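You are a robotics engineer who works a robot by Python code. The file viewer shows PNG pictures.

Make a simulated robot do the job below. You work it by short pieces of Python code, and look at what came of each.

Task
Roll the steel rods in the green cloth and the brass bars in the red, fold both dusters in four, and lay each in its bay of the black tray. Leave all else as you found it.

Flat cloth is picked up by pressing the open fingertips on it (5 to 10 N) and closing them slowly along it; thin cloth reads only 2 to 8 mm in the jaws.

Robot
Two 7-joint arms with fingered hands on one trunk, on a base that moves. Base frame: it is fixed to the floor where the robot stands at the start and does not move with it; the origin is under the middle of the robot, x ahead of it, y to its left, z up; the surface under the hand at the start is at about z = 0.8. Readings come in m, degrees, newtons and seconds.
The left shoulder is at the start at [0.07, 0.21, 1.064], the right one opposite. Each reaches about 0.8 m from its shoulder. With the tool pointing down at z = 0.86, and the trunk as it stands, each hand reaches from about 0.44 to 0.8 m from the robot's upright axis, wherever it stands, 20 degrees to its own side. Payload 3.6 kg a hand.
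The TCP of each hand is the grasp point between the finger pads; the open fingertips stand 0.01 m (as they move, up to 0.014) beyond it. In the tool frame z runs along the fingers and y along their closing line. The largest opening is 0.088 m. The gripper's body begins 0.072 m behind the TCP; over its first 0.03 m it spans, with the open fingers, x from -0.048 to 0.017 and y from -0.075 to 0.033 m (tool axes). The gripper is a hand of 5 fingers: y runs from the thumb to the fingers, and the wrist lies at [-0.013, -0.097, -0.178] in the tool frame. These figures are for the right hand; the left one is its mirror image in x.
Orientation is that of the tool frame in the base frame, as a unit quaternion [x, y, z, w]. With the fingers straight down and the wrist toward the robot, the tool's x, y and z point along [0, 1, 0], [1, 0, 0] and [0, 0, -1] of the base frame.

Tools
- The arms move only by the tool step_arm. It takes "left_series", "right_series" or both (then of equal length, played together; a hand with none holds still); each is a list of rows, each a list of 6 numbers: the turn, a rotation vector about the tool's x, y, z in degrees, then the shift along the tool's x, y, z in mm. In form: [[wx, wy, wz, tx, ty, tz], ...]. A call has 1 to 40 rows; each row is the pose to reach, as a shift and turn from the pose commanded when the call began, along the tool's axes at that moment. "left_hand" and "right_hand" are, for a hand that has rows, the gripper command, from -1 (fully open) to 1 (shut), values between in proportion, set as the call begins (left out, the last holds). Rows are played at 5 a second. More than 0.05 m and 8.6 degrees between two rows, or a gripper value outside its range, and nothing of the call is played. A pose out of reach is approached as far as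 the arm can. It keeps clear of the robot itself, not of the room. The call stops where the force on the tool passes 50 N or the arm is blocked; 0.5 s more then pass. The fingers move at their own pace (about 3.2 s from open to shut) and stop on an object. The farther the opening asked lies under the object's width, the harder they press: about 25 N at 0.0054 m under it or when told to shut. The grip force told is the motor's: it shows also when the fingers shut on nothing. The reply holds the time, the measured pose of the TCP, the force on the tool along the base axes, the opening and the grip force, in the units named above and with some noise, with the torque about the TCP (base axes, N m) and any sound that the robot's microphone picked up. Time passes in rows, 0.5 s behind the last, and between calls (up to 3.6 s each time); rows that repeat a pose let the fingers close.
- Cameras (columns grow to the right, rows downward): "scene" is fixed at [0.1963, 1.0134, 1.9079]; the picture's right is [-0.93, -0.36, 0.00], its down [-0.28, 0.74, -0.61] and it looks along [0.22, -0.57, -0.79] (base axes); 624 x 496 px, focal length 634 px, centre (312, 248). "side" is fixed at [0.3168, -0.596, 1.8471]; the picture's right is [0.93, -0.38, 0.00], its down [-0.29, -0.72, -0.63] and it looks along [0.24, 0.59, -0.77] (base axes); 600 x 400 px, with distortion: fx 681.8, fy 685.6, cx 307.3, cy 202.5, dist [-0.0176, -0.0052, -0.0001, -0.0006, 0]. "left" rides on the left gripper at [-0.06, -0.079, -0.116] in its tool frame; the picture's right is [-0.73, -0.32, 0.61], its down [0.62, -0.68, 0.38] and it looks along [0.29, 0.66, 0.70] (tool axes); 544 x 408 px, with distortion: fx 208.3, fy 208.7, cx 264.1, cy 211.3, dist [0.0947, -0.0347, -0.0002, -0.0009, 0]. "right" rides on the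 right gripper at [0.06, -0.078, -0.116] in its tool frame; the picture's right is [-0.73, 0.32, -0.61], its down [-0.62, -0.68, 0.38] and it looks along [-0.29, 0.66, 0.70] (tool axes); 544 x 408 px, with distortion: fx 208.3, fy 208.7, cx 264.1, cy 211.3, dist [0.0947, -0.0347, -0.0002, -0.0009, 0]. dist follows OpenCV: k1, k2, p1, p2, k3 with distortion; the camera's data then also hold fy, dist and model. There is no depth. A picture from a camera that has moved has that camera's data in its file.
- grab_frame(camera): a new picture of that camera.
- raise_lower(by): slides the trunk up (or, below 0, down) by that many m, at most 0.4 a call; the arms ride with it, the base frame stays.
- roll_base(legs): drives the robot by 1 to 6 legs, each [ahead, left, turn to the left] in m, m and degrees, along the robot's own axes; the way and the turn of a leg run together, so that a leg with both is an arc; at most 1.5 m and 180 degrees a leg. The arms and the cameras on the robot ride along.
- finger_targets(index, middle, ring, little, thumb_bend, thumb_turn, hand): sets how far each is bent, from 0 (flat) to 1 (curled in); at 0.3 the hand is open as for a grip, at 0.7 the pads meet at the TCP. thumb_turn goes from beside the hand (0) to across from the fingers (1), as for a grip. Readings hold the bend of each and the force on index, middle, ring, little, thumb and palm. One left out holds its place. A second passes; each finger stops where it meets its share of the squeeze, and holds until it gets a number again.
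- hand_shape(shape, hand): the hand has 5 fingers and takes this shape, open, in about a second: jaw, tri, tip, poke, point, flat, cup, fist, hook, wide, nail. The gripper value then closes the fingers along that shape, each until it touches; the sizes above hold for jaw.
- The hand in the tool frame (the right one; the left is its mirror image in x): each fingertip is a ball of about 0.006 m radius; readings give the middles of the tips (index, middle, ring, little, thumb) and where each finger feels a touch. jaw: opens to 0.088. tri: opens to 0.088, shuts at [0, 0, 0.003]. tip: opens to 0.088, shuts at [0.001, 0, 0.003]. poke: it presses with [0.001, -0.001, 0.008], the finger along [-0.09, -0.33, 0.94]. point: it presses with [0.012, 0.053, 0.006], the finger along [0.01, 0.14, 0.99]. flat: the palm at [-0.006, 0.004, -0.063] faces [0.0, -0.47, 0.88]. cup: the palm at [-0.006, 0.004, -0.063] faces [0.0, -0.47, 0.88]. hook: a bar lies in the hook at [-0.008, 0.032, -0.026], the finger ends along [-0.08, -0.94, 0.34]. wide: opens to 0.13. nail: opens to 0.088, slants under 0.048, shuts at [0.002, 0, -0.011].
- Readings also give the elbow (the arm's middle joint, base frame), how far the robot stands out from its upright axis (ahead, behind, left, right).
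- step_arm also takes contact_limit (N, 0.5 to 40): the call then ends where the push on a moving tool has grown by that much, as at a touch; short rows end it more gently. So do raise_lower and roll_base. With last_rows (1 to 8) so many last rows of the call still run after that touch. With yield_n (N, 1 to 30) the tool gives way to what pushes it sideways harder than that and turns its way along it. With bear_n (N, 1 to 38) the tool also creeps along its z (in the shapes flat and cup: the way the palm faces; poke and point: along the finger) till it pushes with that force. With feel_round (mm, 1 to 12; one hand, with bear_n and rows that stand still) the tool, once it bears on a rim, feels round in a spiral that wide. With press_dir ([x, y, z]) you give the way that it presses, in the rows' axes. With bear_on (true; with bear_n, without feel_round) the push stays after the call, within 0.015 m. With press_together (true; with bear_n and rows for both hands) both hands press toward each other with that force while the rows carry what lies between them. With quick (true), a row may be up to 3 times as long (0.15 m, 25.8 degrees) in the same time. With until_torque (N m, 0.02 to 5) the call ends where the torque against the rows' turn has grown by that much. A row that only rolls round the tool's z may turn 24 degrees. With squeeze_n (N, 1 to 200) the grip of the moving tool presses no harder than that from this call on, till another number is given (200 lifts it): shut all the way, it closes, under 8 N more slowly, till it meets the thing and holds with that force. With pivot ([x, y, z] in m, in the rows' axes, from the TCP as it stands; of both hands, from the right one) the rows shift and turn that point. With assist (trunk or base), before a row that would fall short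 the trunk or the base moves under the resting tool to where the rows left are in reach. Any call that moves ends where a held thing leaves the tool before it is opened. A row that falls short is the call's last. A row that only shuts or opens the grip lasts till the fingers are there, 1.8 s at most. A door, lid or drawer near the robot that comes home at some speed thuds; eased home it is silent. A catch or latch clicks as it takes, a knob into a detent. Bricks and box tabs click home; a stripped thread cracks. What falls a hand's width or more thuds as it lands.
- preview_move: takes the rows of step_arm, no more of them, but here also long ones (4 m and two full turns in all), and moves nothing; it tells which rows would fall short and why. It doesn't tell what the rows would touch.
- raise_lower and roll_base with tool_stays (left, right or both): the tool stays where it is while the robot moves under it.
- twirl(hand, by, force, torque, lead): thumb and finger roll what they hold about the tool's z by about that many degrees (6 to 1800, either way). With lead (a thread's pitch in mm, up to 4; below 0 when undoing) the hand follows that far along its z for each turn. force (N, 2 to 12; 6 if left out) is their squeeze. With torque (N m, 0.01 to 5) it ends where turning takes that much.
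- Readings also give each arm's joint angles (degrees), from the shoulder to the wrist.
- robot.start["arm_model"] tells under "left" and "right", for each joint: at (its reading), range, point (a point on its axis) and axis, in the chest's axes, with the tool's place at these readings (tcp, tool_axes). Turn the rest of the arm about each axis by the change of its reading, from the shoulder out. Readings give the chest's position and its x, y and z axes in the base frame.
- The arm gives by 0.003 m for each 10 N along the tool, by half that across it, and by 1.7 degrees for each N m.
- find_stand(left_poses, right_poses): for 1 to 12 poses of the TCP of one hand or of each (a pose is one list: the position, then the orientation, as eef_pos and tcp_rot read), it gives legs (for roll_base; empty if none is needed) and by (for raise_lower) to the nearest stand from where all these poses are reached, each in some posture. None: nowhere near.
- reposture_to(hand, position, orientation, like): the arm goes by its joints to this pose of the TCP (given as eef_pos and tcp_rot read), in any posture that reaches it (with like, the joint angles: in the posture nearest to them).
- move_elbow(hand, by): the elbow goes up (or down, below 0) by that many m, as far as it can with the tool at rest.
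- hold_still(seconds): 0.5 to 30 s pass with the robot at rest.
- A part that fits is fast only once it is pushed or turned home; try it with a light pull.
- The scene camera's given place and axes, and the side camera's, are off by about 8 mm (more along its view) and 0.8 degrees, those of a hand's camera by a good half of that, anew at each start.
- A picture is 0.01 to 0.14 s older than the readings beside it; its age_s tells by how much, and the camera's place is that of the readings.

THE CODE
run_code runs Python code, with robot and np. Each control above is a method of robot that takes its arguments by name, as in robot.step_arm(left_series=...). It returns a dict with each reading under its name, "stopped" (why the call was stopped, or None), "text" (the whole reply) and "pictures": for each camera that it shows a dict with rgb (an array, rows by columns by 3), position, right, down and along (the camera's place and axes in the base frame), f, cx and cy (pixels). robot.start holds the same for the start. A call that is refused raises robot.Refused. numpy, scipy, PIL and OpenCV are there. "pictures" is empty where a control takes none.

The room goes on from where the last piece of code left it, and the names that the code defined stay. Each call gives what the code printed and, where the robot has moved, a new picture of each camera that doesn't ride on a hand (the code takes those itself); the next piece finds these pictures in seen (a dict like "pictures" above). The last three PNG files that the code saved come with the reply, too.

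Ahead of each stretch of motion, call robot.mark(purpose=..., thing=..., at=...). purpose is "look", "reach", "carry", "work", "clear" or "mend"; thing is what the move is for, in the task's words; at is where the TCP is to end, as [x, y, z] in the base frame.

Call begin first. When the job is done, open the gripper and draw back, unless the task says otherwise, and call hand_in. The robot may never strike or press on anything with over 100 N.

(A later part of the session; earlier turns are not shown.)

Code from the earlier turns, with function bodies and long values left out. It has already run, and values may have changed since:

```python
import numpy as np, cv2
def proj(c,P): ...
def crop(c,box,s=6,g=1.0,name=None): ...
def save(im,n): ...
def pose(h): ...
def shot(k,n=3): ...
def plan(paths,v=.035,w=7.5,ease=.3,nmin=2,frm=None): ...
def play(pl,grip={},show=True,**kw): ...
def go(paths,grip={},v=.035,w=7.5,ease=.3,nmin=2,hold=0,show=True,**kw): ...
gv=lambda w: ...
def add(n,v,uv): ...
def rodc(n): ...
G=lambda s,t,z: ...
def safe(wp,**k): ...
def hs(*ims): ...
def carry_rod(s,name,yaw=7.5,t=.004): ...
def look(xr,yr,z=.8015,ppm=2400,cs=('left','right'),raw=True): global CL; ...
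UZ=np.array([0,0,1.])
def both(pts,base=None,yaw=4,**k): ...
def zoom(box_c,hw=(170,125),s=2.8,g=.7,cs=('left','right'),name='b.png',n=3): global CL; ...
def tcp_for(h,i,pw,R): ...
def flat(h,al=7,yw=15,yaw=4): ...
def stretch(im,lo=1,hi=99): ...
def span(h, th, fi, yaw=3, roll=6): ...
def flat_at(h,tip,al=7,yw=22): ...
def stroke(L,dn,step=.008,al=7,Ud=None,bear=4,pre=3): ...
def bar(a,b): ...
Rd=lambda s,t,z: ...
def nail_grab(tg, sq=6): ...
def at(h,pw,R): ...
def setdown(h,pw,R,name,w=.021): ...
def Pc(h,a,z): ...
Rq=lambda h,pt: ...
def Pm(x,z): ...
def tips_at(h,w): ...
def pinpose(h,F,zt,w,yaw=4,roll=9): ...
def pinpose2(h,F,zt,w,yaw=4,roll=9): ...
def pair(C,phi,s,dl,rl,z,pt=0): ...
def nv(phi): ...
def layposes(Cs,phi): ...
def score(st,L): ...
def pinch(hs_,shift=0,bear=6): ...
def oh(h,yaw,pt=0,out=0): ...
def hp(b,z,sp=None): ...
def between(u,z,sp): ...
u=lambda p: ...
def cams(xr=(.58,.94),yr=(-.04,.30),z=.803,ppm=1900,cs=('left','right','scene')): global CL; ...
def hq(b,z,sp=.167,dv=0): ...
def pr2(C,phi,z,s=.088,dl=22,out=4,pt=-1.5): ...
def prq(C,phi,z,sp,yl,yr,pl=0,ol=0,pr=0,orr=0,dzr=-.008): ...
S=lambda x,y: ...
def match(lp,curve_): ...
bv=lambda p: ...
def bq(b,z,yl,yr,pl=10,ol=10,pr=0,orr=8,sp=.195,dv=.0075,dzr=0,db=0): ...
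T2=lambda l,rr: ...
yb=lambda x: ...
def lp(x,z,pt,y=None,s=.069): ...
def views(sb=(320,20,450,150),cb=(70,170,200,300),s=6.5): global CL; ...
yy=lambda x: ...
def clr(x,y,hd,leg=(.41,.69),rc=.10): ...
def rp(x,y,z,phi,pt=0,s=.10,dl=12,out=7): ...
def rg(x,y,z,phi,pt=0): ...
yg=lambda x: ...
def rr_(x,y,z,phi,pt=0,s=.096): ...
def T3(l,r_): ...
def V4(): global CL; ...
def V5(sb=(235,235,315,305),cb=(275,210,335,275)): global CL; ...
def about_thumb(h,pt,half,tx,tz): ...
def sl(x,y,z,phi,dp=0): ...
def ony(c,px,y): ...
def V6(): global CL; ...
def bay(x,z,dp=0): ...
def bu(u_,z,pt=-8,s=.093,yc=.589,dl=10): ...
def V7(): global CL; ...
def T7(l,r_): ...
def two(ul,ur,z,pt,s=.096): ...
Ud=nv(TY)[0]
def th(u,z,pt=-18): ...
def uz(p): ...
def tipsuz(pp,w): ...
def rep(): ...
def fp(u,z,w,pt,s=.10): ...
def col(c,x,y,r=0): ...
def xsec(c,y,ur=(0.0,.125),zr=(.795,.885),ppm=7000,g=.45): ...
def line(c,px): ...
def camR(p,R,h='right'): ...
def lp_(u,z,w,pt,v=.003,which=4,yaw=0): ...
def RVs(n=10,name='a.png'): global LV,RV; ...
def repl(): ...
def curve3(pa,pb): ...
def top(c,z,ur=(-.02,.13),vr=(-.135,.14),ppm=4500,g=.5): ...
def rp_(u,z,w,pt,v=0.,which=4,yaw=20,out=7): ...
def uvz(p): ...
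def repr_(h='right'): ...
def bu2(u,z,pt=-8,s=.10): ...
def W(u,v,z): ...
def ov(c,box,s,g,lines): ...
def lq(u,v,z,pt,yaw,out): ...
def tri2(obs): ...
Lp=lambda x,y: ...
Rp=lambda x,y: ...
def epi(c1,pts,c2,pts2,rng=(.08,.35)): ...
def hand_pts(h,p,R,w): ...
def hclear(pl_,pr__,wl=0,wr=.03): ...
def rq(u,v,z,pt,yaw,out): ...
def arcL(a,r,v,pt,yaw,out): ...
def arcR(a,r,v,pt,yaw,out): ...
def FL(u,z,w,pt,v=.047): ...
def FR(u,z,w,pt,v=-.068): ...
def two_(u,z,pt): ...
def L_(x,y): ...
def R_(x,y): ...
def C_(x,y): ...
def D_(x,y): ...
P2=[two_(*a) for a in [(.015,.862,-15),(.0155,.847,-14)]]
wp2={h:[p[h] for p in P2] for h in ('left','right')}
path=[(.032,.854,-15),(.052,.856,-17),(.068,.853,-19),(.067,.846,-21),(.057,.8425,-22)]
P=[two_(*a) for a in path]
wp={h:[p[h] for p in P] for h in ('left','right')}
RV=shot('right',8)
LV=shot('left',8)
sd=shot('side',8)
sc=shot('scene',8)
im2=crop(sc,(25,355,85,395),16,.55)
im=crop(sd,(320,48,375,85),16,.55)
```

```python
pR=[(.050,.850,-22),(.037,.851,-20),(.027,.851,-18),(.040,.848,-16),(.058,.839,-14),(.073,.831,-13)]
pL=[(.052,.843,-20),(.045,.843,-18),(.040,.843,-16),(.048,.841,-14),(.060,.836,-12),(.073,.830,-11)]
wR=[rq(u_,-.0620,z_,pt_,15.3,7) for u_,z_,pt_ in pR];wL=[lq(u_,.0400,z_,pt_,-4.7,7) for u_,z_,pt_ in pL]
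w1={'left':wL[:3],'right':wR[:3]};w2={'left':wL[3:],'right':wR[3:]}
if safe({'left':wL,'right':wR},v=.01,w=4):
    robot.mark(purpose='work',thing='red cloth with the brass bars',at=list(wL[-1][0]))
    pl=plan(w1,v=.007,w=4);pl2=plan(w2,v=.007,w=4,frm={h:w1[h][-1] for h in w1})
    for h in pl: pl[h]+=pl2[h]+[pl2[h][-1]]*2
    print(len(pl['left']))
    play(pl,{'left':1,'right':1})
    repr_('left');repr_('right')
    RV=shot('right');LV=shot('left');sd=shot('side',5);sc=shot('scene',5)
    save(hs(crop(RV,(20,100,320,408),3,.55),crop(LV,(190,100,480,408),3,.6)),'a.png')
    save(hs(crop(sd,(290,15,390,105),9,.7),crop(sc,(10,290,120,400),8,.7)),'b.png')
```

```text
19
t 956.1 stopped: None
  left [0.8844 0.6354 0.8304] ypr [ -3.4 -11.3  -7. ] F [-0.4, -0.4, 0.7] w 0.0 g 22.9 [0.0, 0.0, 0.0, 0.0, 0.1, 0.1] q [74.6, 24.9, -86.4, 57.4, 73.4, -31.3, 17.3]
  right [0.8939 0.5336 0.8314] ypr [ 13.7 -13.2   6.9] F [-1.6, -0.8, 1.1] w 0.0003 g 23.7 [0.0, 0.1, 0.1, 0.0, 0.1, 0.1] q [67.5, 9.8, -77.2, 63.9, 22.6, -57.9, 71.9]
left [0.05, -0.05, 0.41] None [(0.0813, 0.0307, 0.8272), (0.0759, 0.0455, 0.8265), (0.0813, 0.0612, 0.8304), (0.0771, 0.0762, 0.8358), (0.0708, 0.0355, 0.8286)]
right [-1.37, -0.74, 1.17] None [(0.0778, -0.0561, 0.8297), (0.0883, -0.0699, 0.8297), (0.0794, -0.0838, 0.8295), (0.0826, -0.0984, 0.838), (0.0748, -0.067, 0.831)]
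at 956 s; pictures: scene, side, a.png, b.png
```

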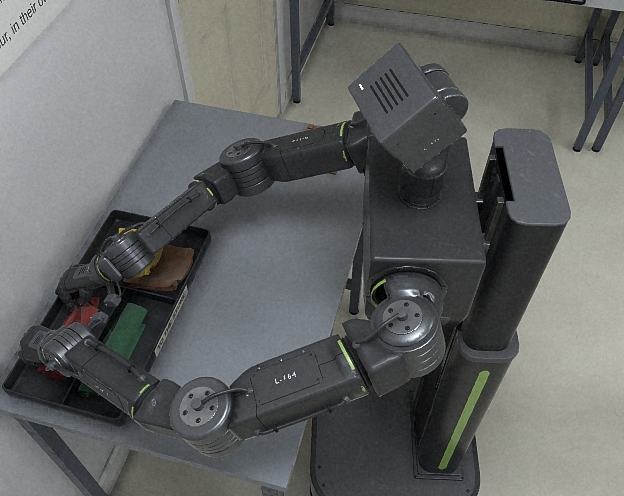

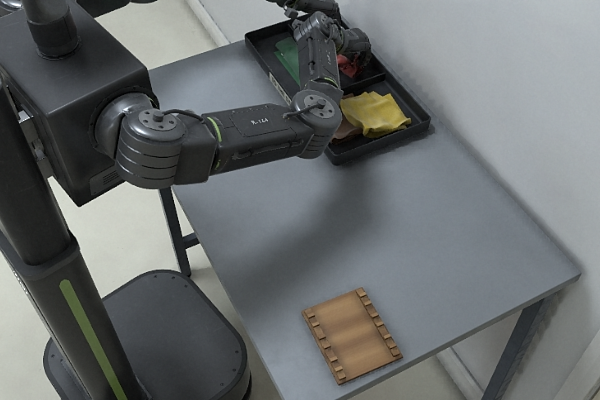

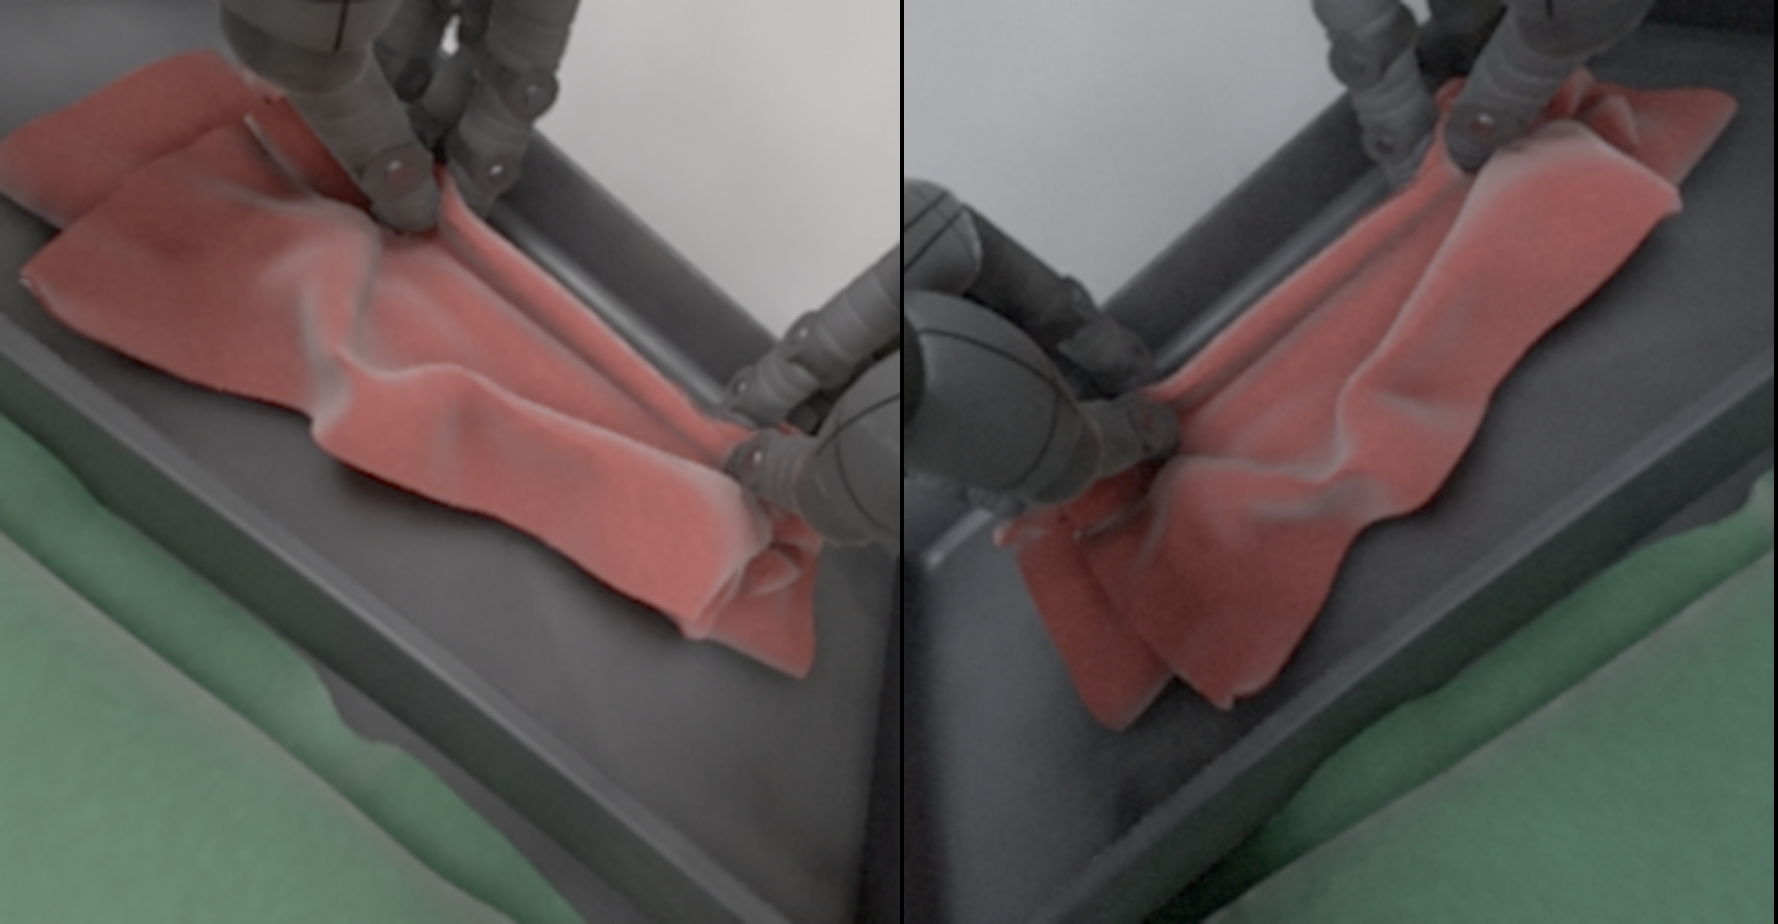

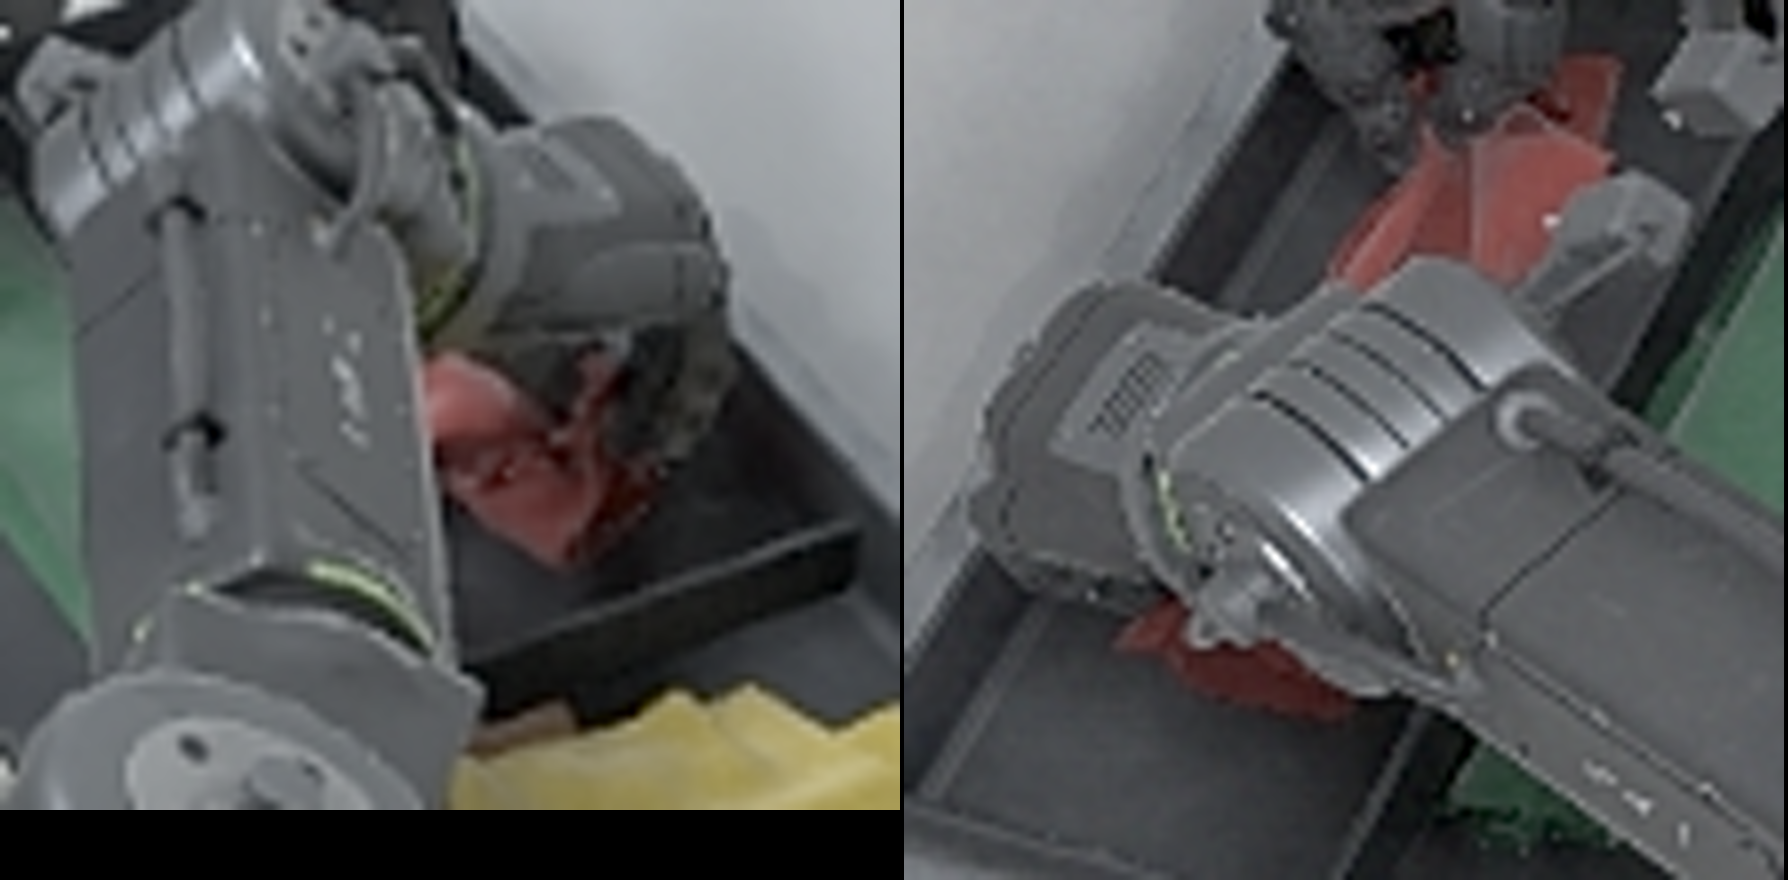

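```python
RV=shot('right',8);LV=shot('left',8);sd=shot('side',8);sc=shot('scene',8)
save(np.vstack([top(RV,.812,ur=(0,.115)),top(LV,.812,ur=(0,.115),g=.6)]),'a.png')
def L_(x,y): return np.array((x-904,y))/3+(190,100)-.33
def R_(x,y): return np.array((x,y))/3+(20,100)-.33
def C_(x,y): return np.array((x-904,y))/8+(10,290)-.44
def D_(x,y): return np.array((x,y))/9+(290,15)-.44
print('hem R',tri2([(LV,L_(1678,205)),(RV,R_(695,635)),(sc,C_(1612,160))]))
print('lobe R',tri2([(LV,L_(1733,100)),(RV,R_(805,672)),(sc,C_(1618,62)),(sd,D_(555,568))]))
print('lobe L',tri2([(LV,L_(1118,727)),(RV,R_(-3,175)),(sc,C_(1345,712))]))
print('tail L corner',tri2([(LV,L_(1228,705)),(RV,R_(27,280))]))
print('hem mid',tri2([(LV,L_(1420,507)),(RV,R_(320,440))]))
print('flap L hem',tri2([(LV,L_(1000,540)),(sc,C_(1118,645))]))
im2=crop(sc,(25,355,85,395),16,.55)
for u_ in (.01,.03,.05,.07):
    for z_ in (.8035,.82,.84):
        q=(proj(sc,W(u_,.09,z_))[0]-(25,355)+.5)*16;cv2.circle(im2,tuple(int(x) for x in q),3,(0,255,0) if z_!=.82 else (255,255,0),-1)
im=crop(sd,(325,48,380,85),16,.55)
for u_ in (.03,.05,.07,.09):
    for z_ in (.8035,.82,.84):
        q=(proj(sd,W(u_,-.095,z_))[0]-(325,48)+.5)*16;cv2.circle(im,tuple(int(x) for x in q),3,(0,255,0) if z_!=.82 else (255,255,0),-1)
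save(hs(im,im2),'b.png')
```

```text
hem R ((0.0328, -0.0727, 0.8237), array([-0.7, -1.1, -0.8,  1.1, -1. ,  0.5]))
lobe R ((0.0483, -0.104, 0.8162), array([-0.6,  0.1,  0.2,  1.4, -0.6,  0.7,  1.1, -1.9]))
lobe L ((0.0302, 0.0786, 0.8083), array([ 0.5, -2.8, -1.7,  0.4, -0.9,  1.5]))
tail L corner ((0.0174, 0.0538, 0.8118), array([-1.2, -1.4, -0.9,  1.3]))
hem mid ((0.0166, 0.0006, 0.8263), array([-1.7, -2.1, -1.4,  2. ]))
flap L hem ((0.0748, 0.0836, 0.831), array([-0.2, -0.6,  0.9,  1.1]))
at 956 s; pictures: a.png, b.png
```

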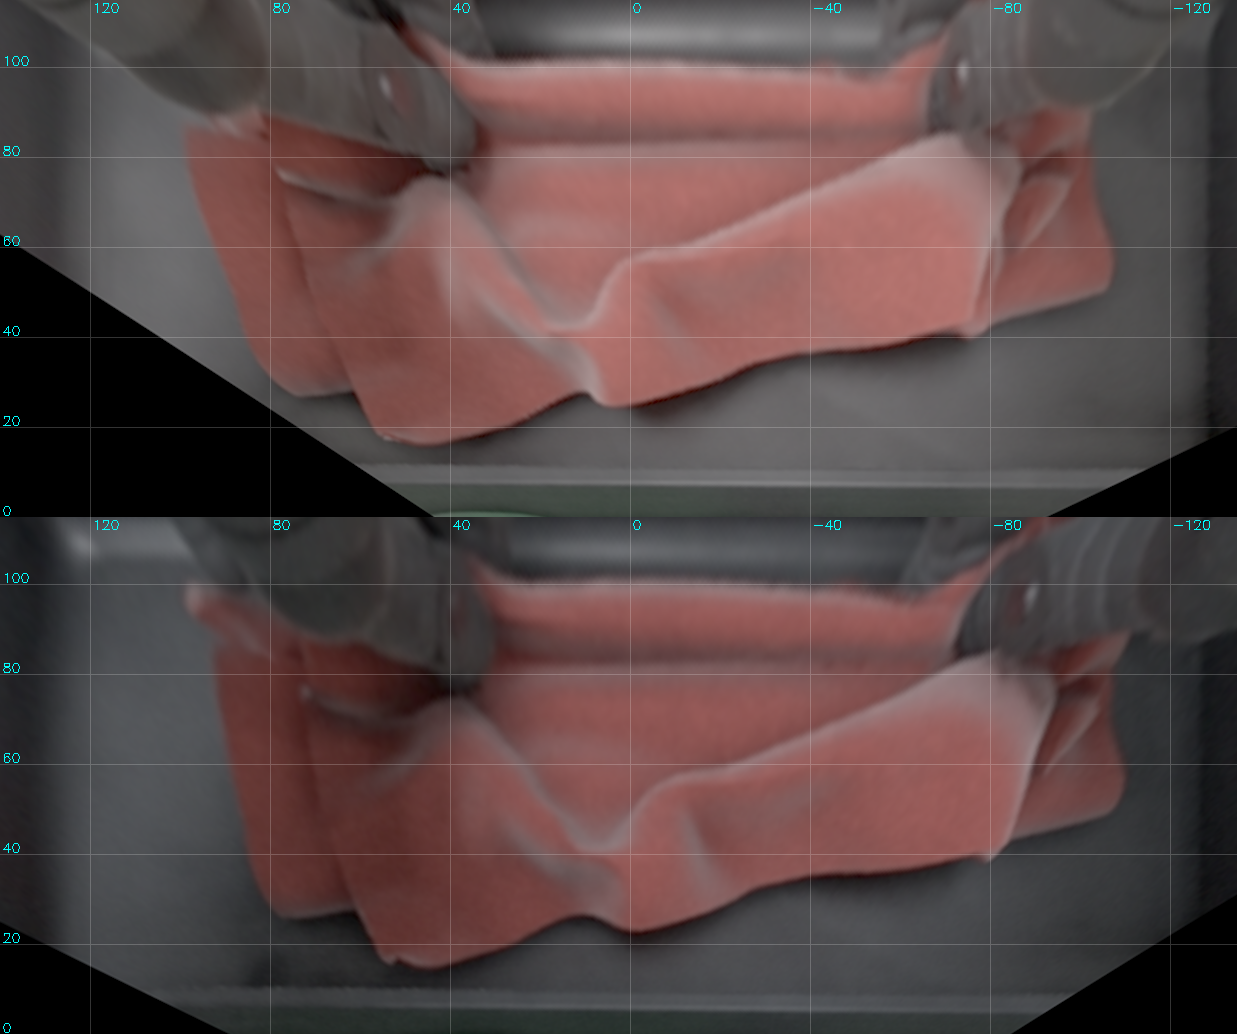

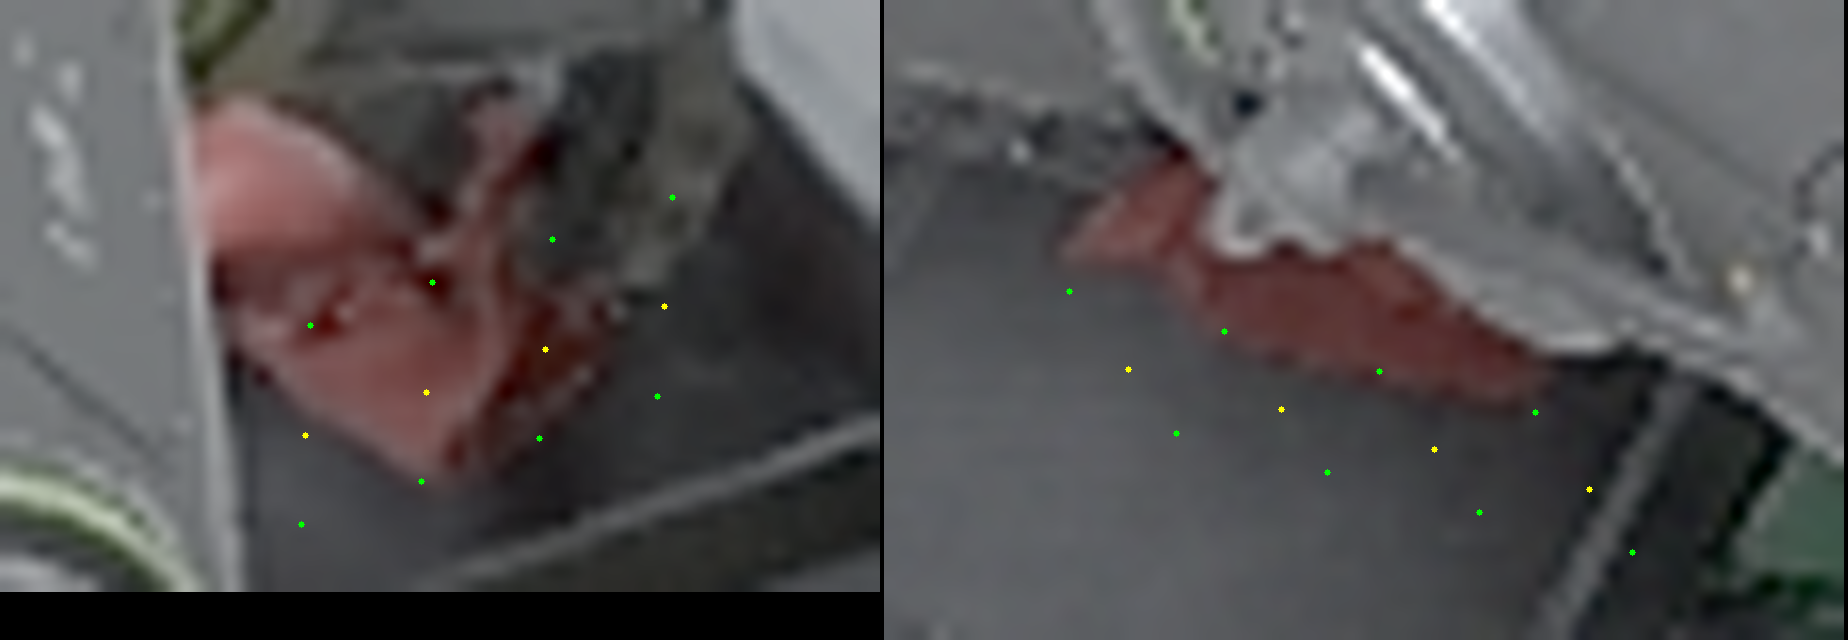

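```python
wp={'left':[lq(.079,.040,.821,-8,-4.7,7)],'right':[rq(.079,-.062,.8275,-11,15.3,7)]}
if safe(wp,v=.004):
    go(wp,{'left':1,'right':1},v=.003,contact_limit=5)
    repr_('left');repr_('right')
    robot.mark(purpose='clear',thing='red cloth',at=list(W(.07,.04,.875)))
    pl={}
    for h in ('left','right'):
        p0,R_0=pose(h);pl[h]=[(p0+.005*f_*Ud+.003*f_*UZ,R_0) for f_ in (.3,.7,1,1)]
    play(pl,{'left':gv(.014),'right':gv(.014)},show=False)
    wp={}
    for h,E in (('left',lq(.066,.040,.878,-8,-4.7,7)),('right',rq(.070,-.062,.878,-8,15.3,7))):
        p0,R_0=pose(h);wp[h]=[(p0+.028*UZ-.002*Ud,R_0),E]
    go(wp,v=.012)
    RV=shot('right',5);LV=shot('left',5);sd=shot('side',5);sc=shot('scene',5)
    save(hs(crop(RV,(60,130,340,408),3.2,.55),crop(LV,(190,130,480,408),3.2,.6)),'a.png')
    save(np.vstack([top(RV,.818,ur=(0,.115)),top(LV,.818,ur=(0,.115),g=.6)]),'b.png')
```

```text
t 957.5 stopped: stopped in row 5 (left hand): the force on the tool changed by as much as was asked; the commanded pose now lies on the row's line, as far along as the tool got
  left [0.8867 0.6355 0.828 ] ypr [-3.8 -8.9 -7.1] F [0.2, -0.4, 3.8] w 0.0 g 22.7 [0.0, 0.0, 0.0, 0.0, 0.1, 0.1] q [74.7, 22.5, -85.4, 53.0, 77.8, -34.0, 11.7]
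  right [0.8957 0.5341 0.8305] ypr [ 13.9 -11.3   7.4] F [-0.4, -0.6, 0.6] w 0.0003 g 23.0 [0.1, 0.1, 0.0, 0.0, 0.0, 0.0] q [67.9, 9.0, -76.4, 61.7, 25.6, -57.2, 69.3]
left None None [(0.0834, 0.0305, 0.8244), (0.0782, 0.0467, 0.8253), (0.0838, 0.061, 0.8278), (0.08, 0.076, 0.8334), (0.0733, 0.0342, 0.8263)]
right None None [(0.0795, -0.0558, 0.8287), (0.0902, -0.0695, 0.8283), (0.0812, -0.0834, 0.8283), (0.0849, -0.098, 0.8366), (0.0767, -0.0667, 0.8301)]
t 960.9 stopped: None
  left [0.8776 0.6351 0.8779] ypr [-3.4 -7.7 -7.1] F [0.9, -0.5, 0.0] w 0.0112 g 0.0 [0.1, 0.1, 0.0, 0.0, 0.0, 0.0] q [79.3, 26.5, -84.6, 61.2, 75.4, -40.8, 18.1]
  right [0.8904 0.5333 0.8777] ypr [14.4 -8.3  7. ] F [0.4, -0.6, 0.1] w 0.0112 g 0.1 [0.1, 0.0, 0.0, 0.0, 0.0, 0.1] q [71.8, 9.9, -73.2, 65.3, 32.1, -64.4, 64.3]
at 961 s; pictures: scene, side, a.png, b.png
```

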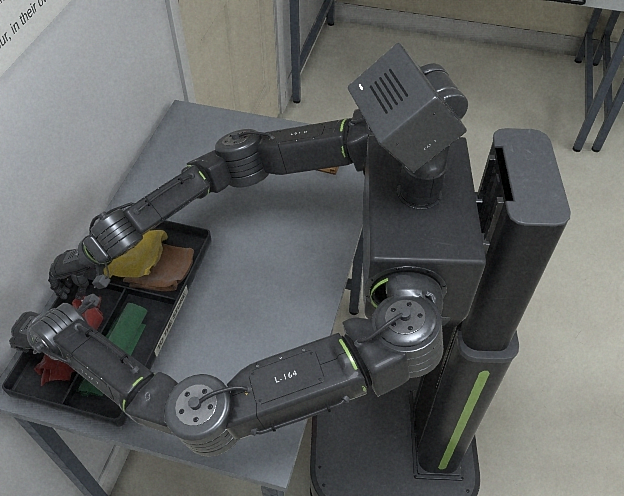

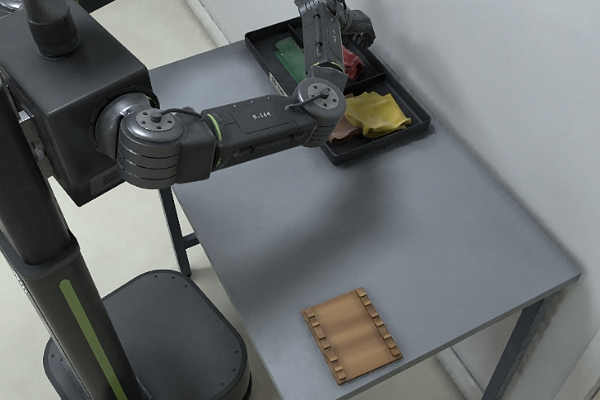

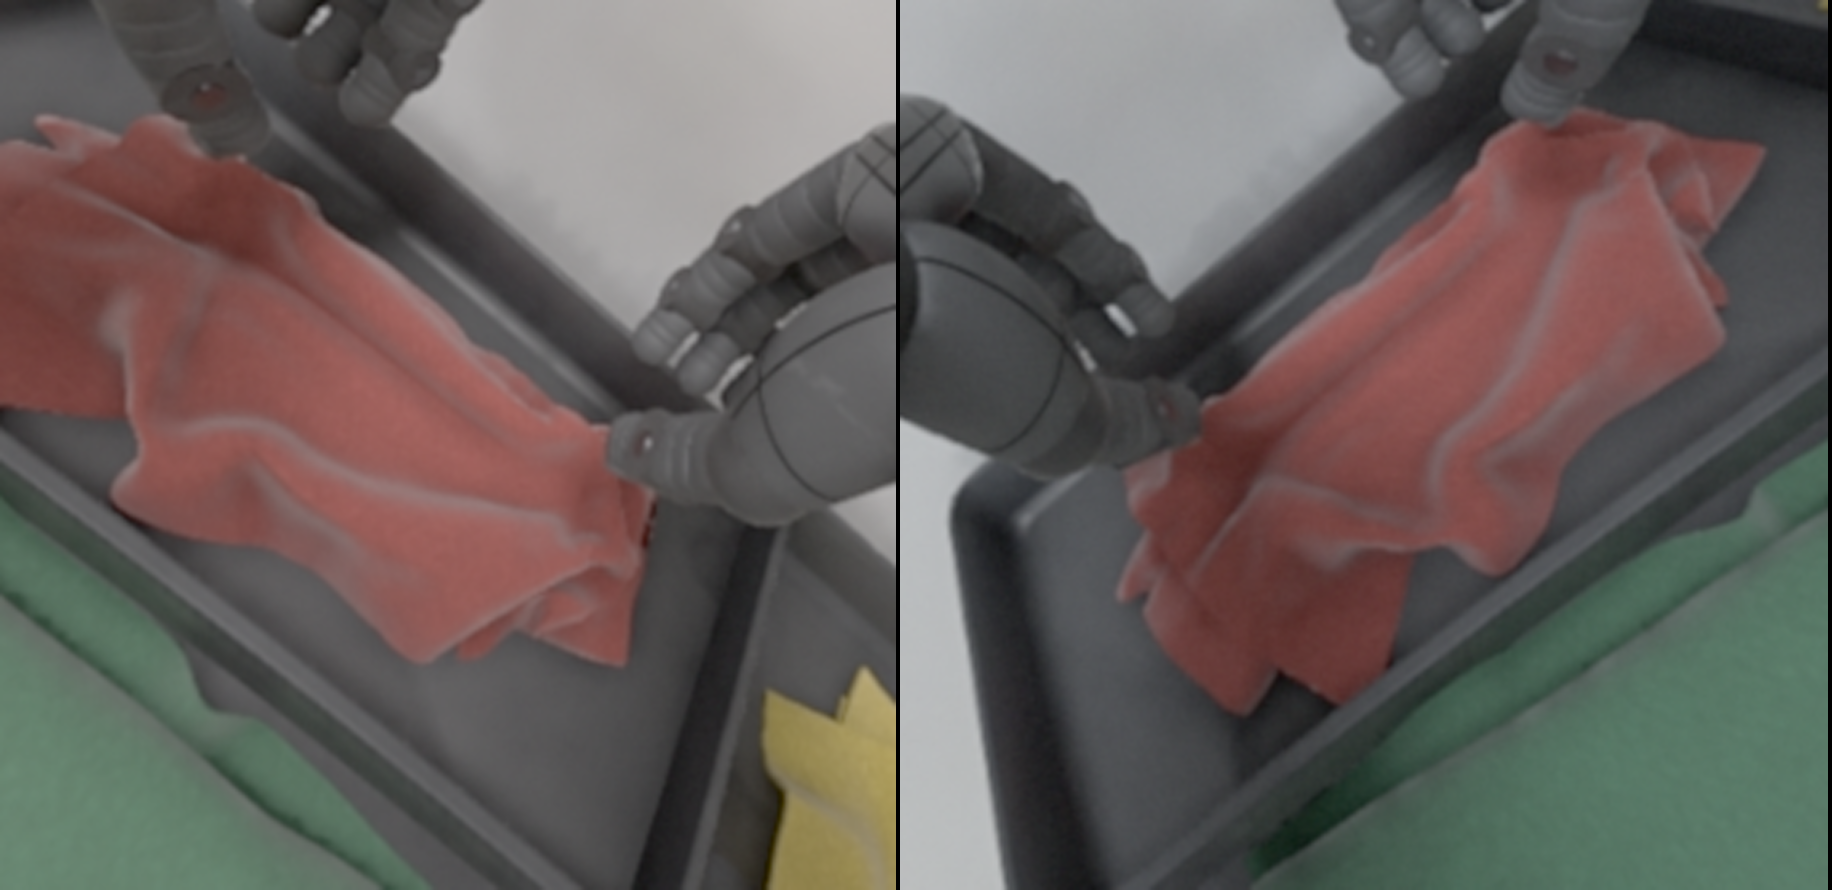

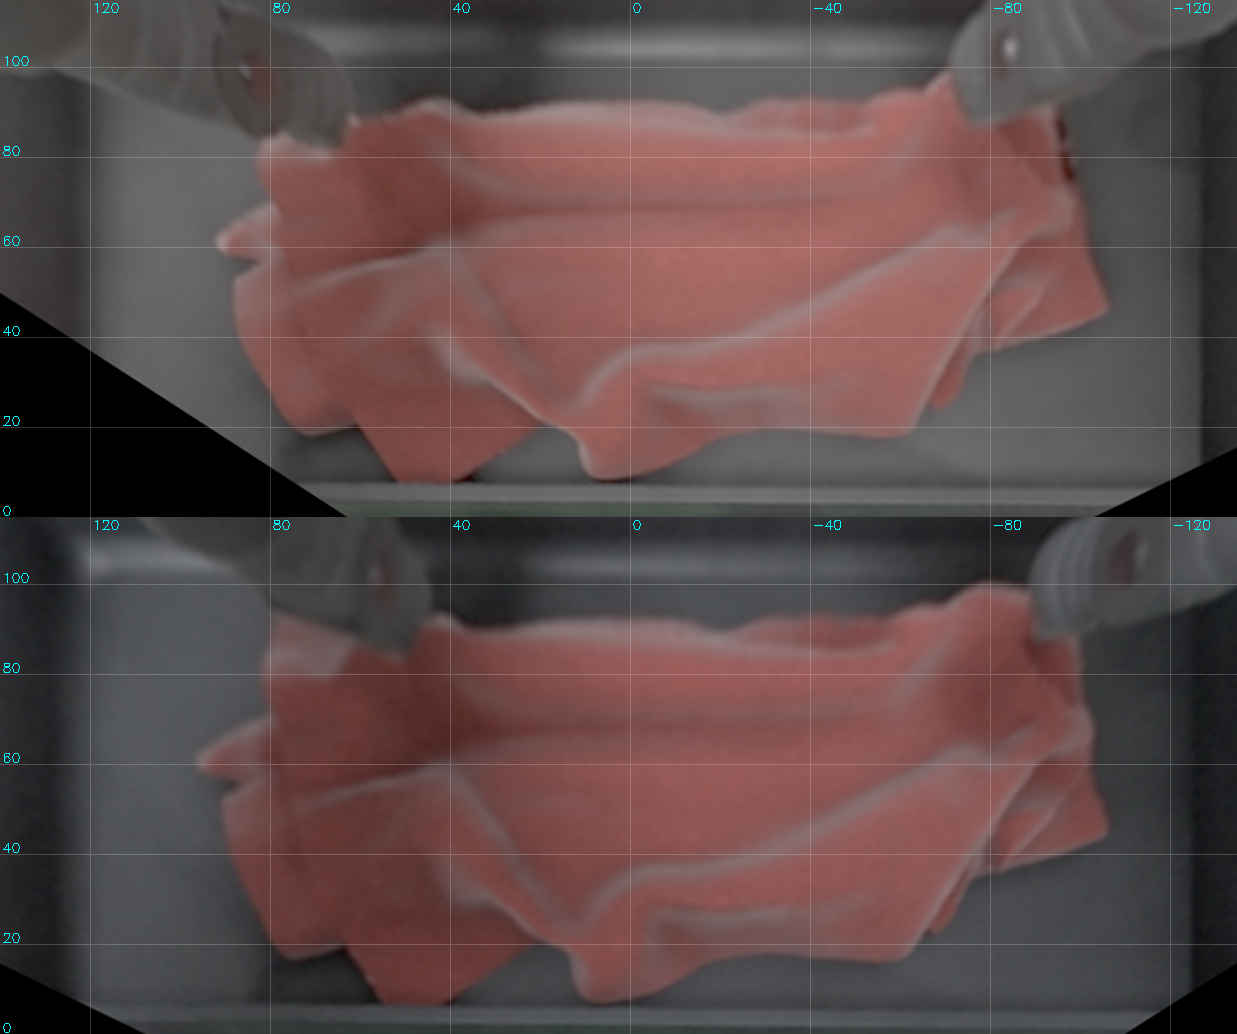

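```python
sd=shot('side',8);sc=shot('scene',8)
im2=crop(sc,(20,345,90,400),13,.55)
for u_ in (.01,.03,.05,.07,.09):
    for z_ in (.8035,.82,.84):
        q=(proj(sc,W(u_,.085,z_))[0]-(20,345)+.5)*13;cv2.circle(im2,tuple(int(x) for x in q),3,(0,255,0) if z_!=.82 else (255,255,0),-1)
im=crop(sd,(320,38,385,88),13,.55)
for u_ in (.03,.05,.07,.09):
    for z_ in (.8035,.82,.84):
        q=(proj(sd,W(u_,-.095,z_))[0]-(320,38)+.5)*13;cv2.circle(im,tuple(int(x) for x in q),3,(0,255,0) if z_!=.82 else (255,255,0),-1)
save(hs(im,im2),'a.png')
save(hs(crop(RV,(0,120,170,300),5,.5),crop(LV,(350,130,480,260),7,.6)),'b.png')
```

```text
at 961 s; pictures: a.png, b.png
```

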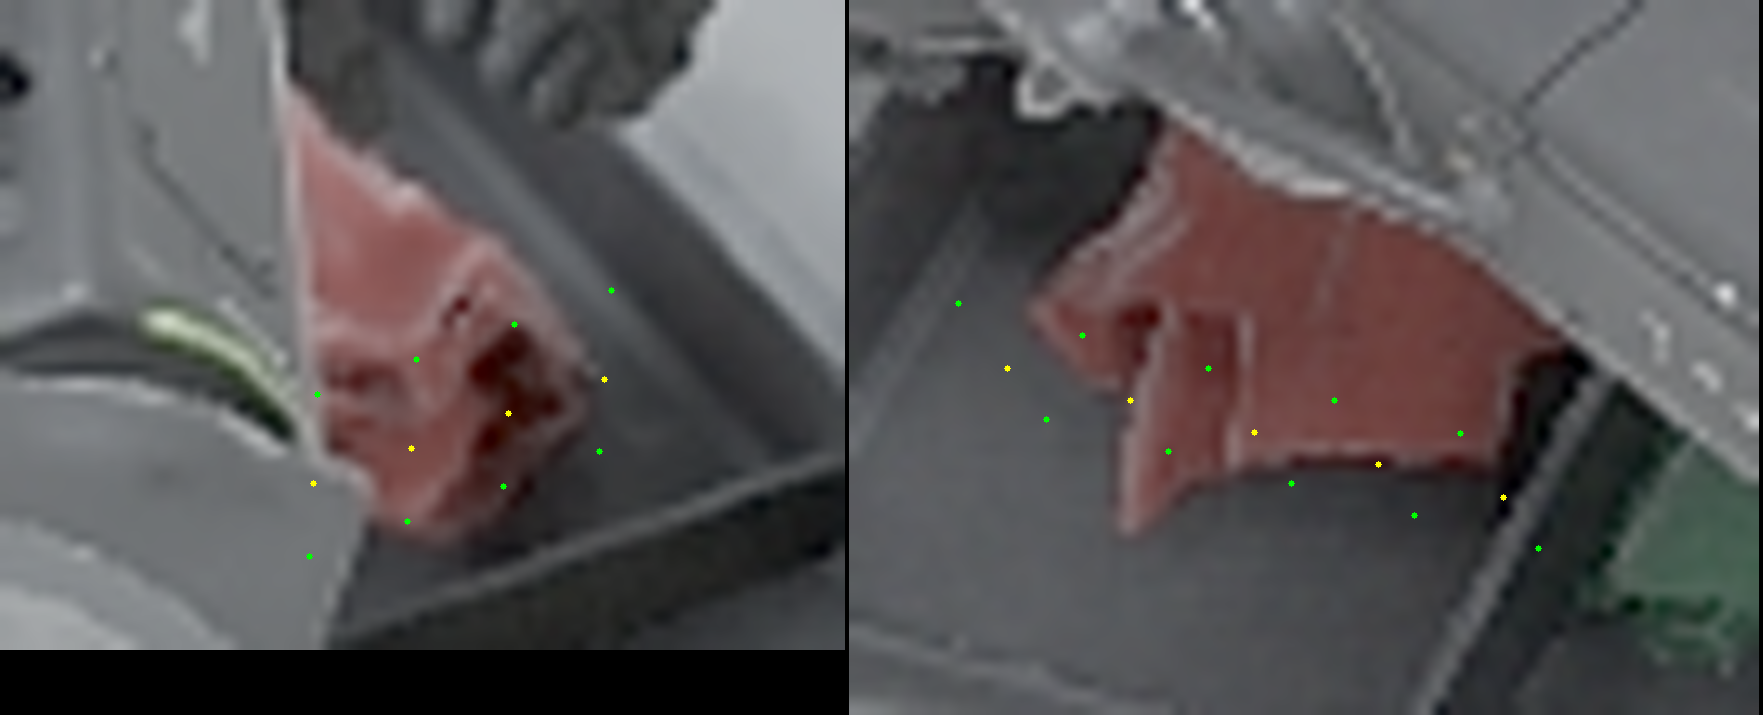

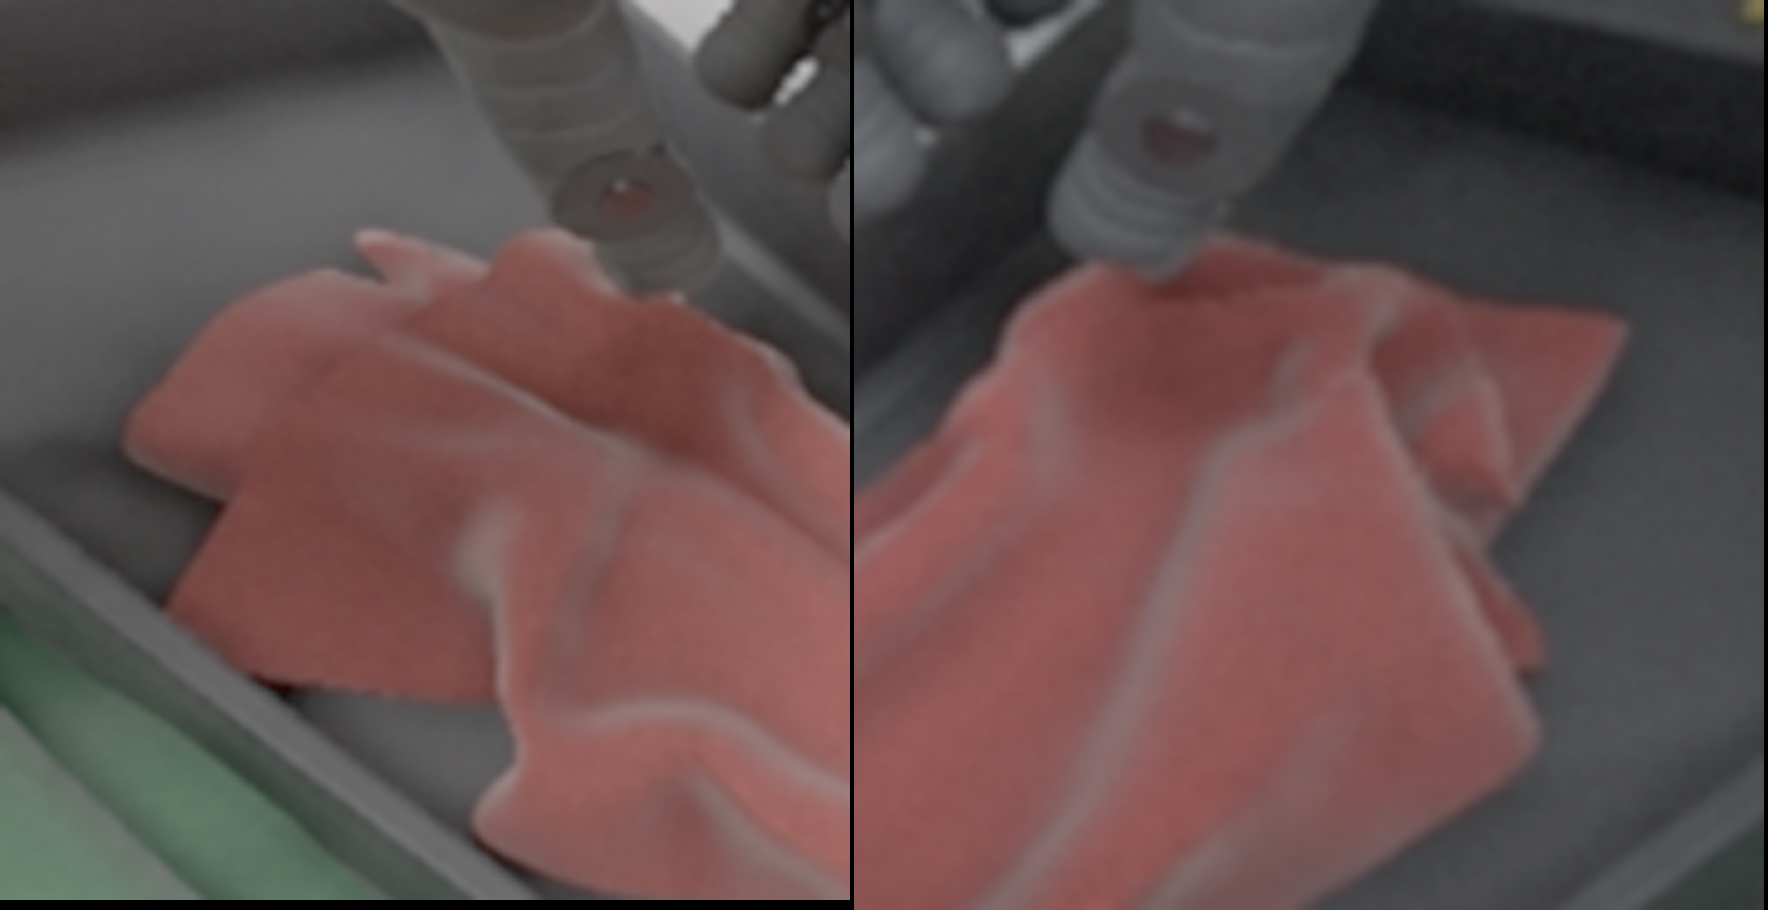

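```python
for yaw in (-42,-34,-26):
    wp={'left':[lq(.062,.09,.892,-15,-15,5),lq(.05,.150,.880,-25,yaw,0)],'right':[rq(.068,-.045,.880,-5,15.3,7),rq(.064,-.022,.868,-2,15.3,7)]}
    if safe(wp,v=.02): break
else: wp=None
if wp:
    print(yaw,[hclear(a,b,.03,.056) for a,b in zip(wp['left'],wp['right'])])
    robot.mark(purpose='reach',thing='red cloth with the brass bars',at=list(W(.064,-.022,.816)))
    go(wp,{'right':gv(.056),'left':gv(.03)},v=.02)
    RV=shot('right',6);LV=shot('left',6);sd=shot('side',5);sc=shot('scene',5)
    save(hs(crop(RV,(90,150,340,408),3.5,.55),crop(LV,(270,40,470,290),4,.55)),'a.png')
    save(np.vstack([top(RV,.818,ur=(0,.115)),top(LV,.818,ur=(0,.115),g=.6)]),'b.png')
```

```text
PREVIEW 9 left hand would fall short: row 9 (row 9: the arm is stretched; short by 0.004 m and 2.0 degrees; the last pose is in reach with the trunk moved by -0.05 m; with assist the robot looks for a place from which the rows are in reach)
left fingertips at the last pose, as now bent (base frame): [[0.858, 0.729, 0.882], [0.867, 0.74, 0.882], [0.875, 0.751, 0.885], [0.882, 0.763, 0.896], [0.843, 0.75, 0.871]]
right fingertips at the last pose, as now bent (base frame): [[0.892, 0.582, 0.865], [0.896, 0.567, 0.863], [0.899, 0.555, 0.864], [0.905, 0.541, 0.874], [0.867, 0.57, 0.864]]
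-34 [(np.float64(0.053), np.float64(0.935)), (np.float64(0.129), np.float64(0.925))]
t 963.8 stopped: None
  left [0.8514 0.7423 0.8802] ypr [-34.  -24.7  -0.1] F [0.4, -0.1, 0.6] w 0.0252 g 0.1 [0.0, 0.0, 0.0, 0.0, 0.0, 0.1] q [67.5, 29.8, -55.1, 39.0, 115.1, -53.3, -68.7]
  right [0.8808 0.5735 0.8672] ypr [15.3 -2.   6.9] F [-0.8, -0.9, 0.7] w 0.0554 g 0.1 [0.0, 0.0, 0.0, 0.0, 0.1, 0.0] q [73.7, -0.9, -71.5, 48.8, 37.9, -63.1, 57.3]
at 964 s; pictures: scene, side, a.png, b.png
```

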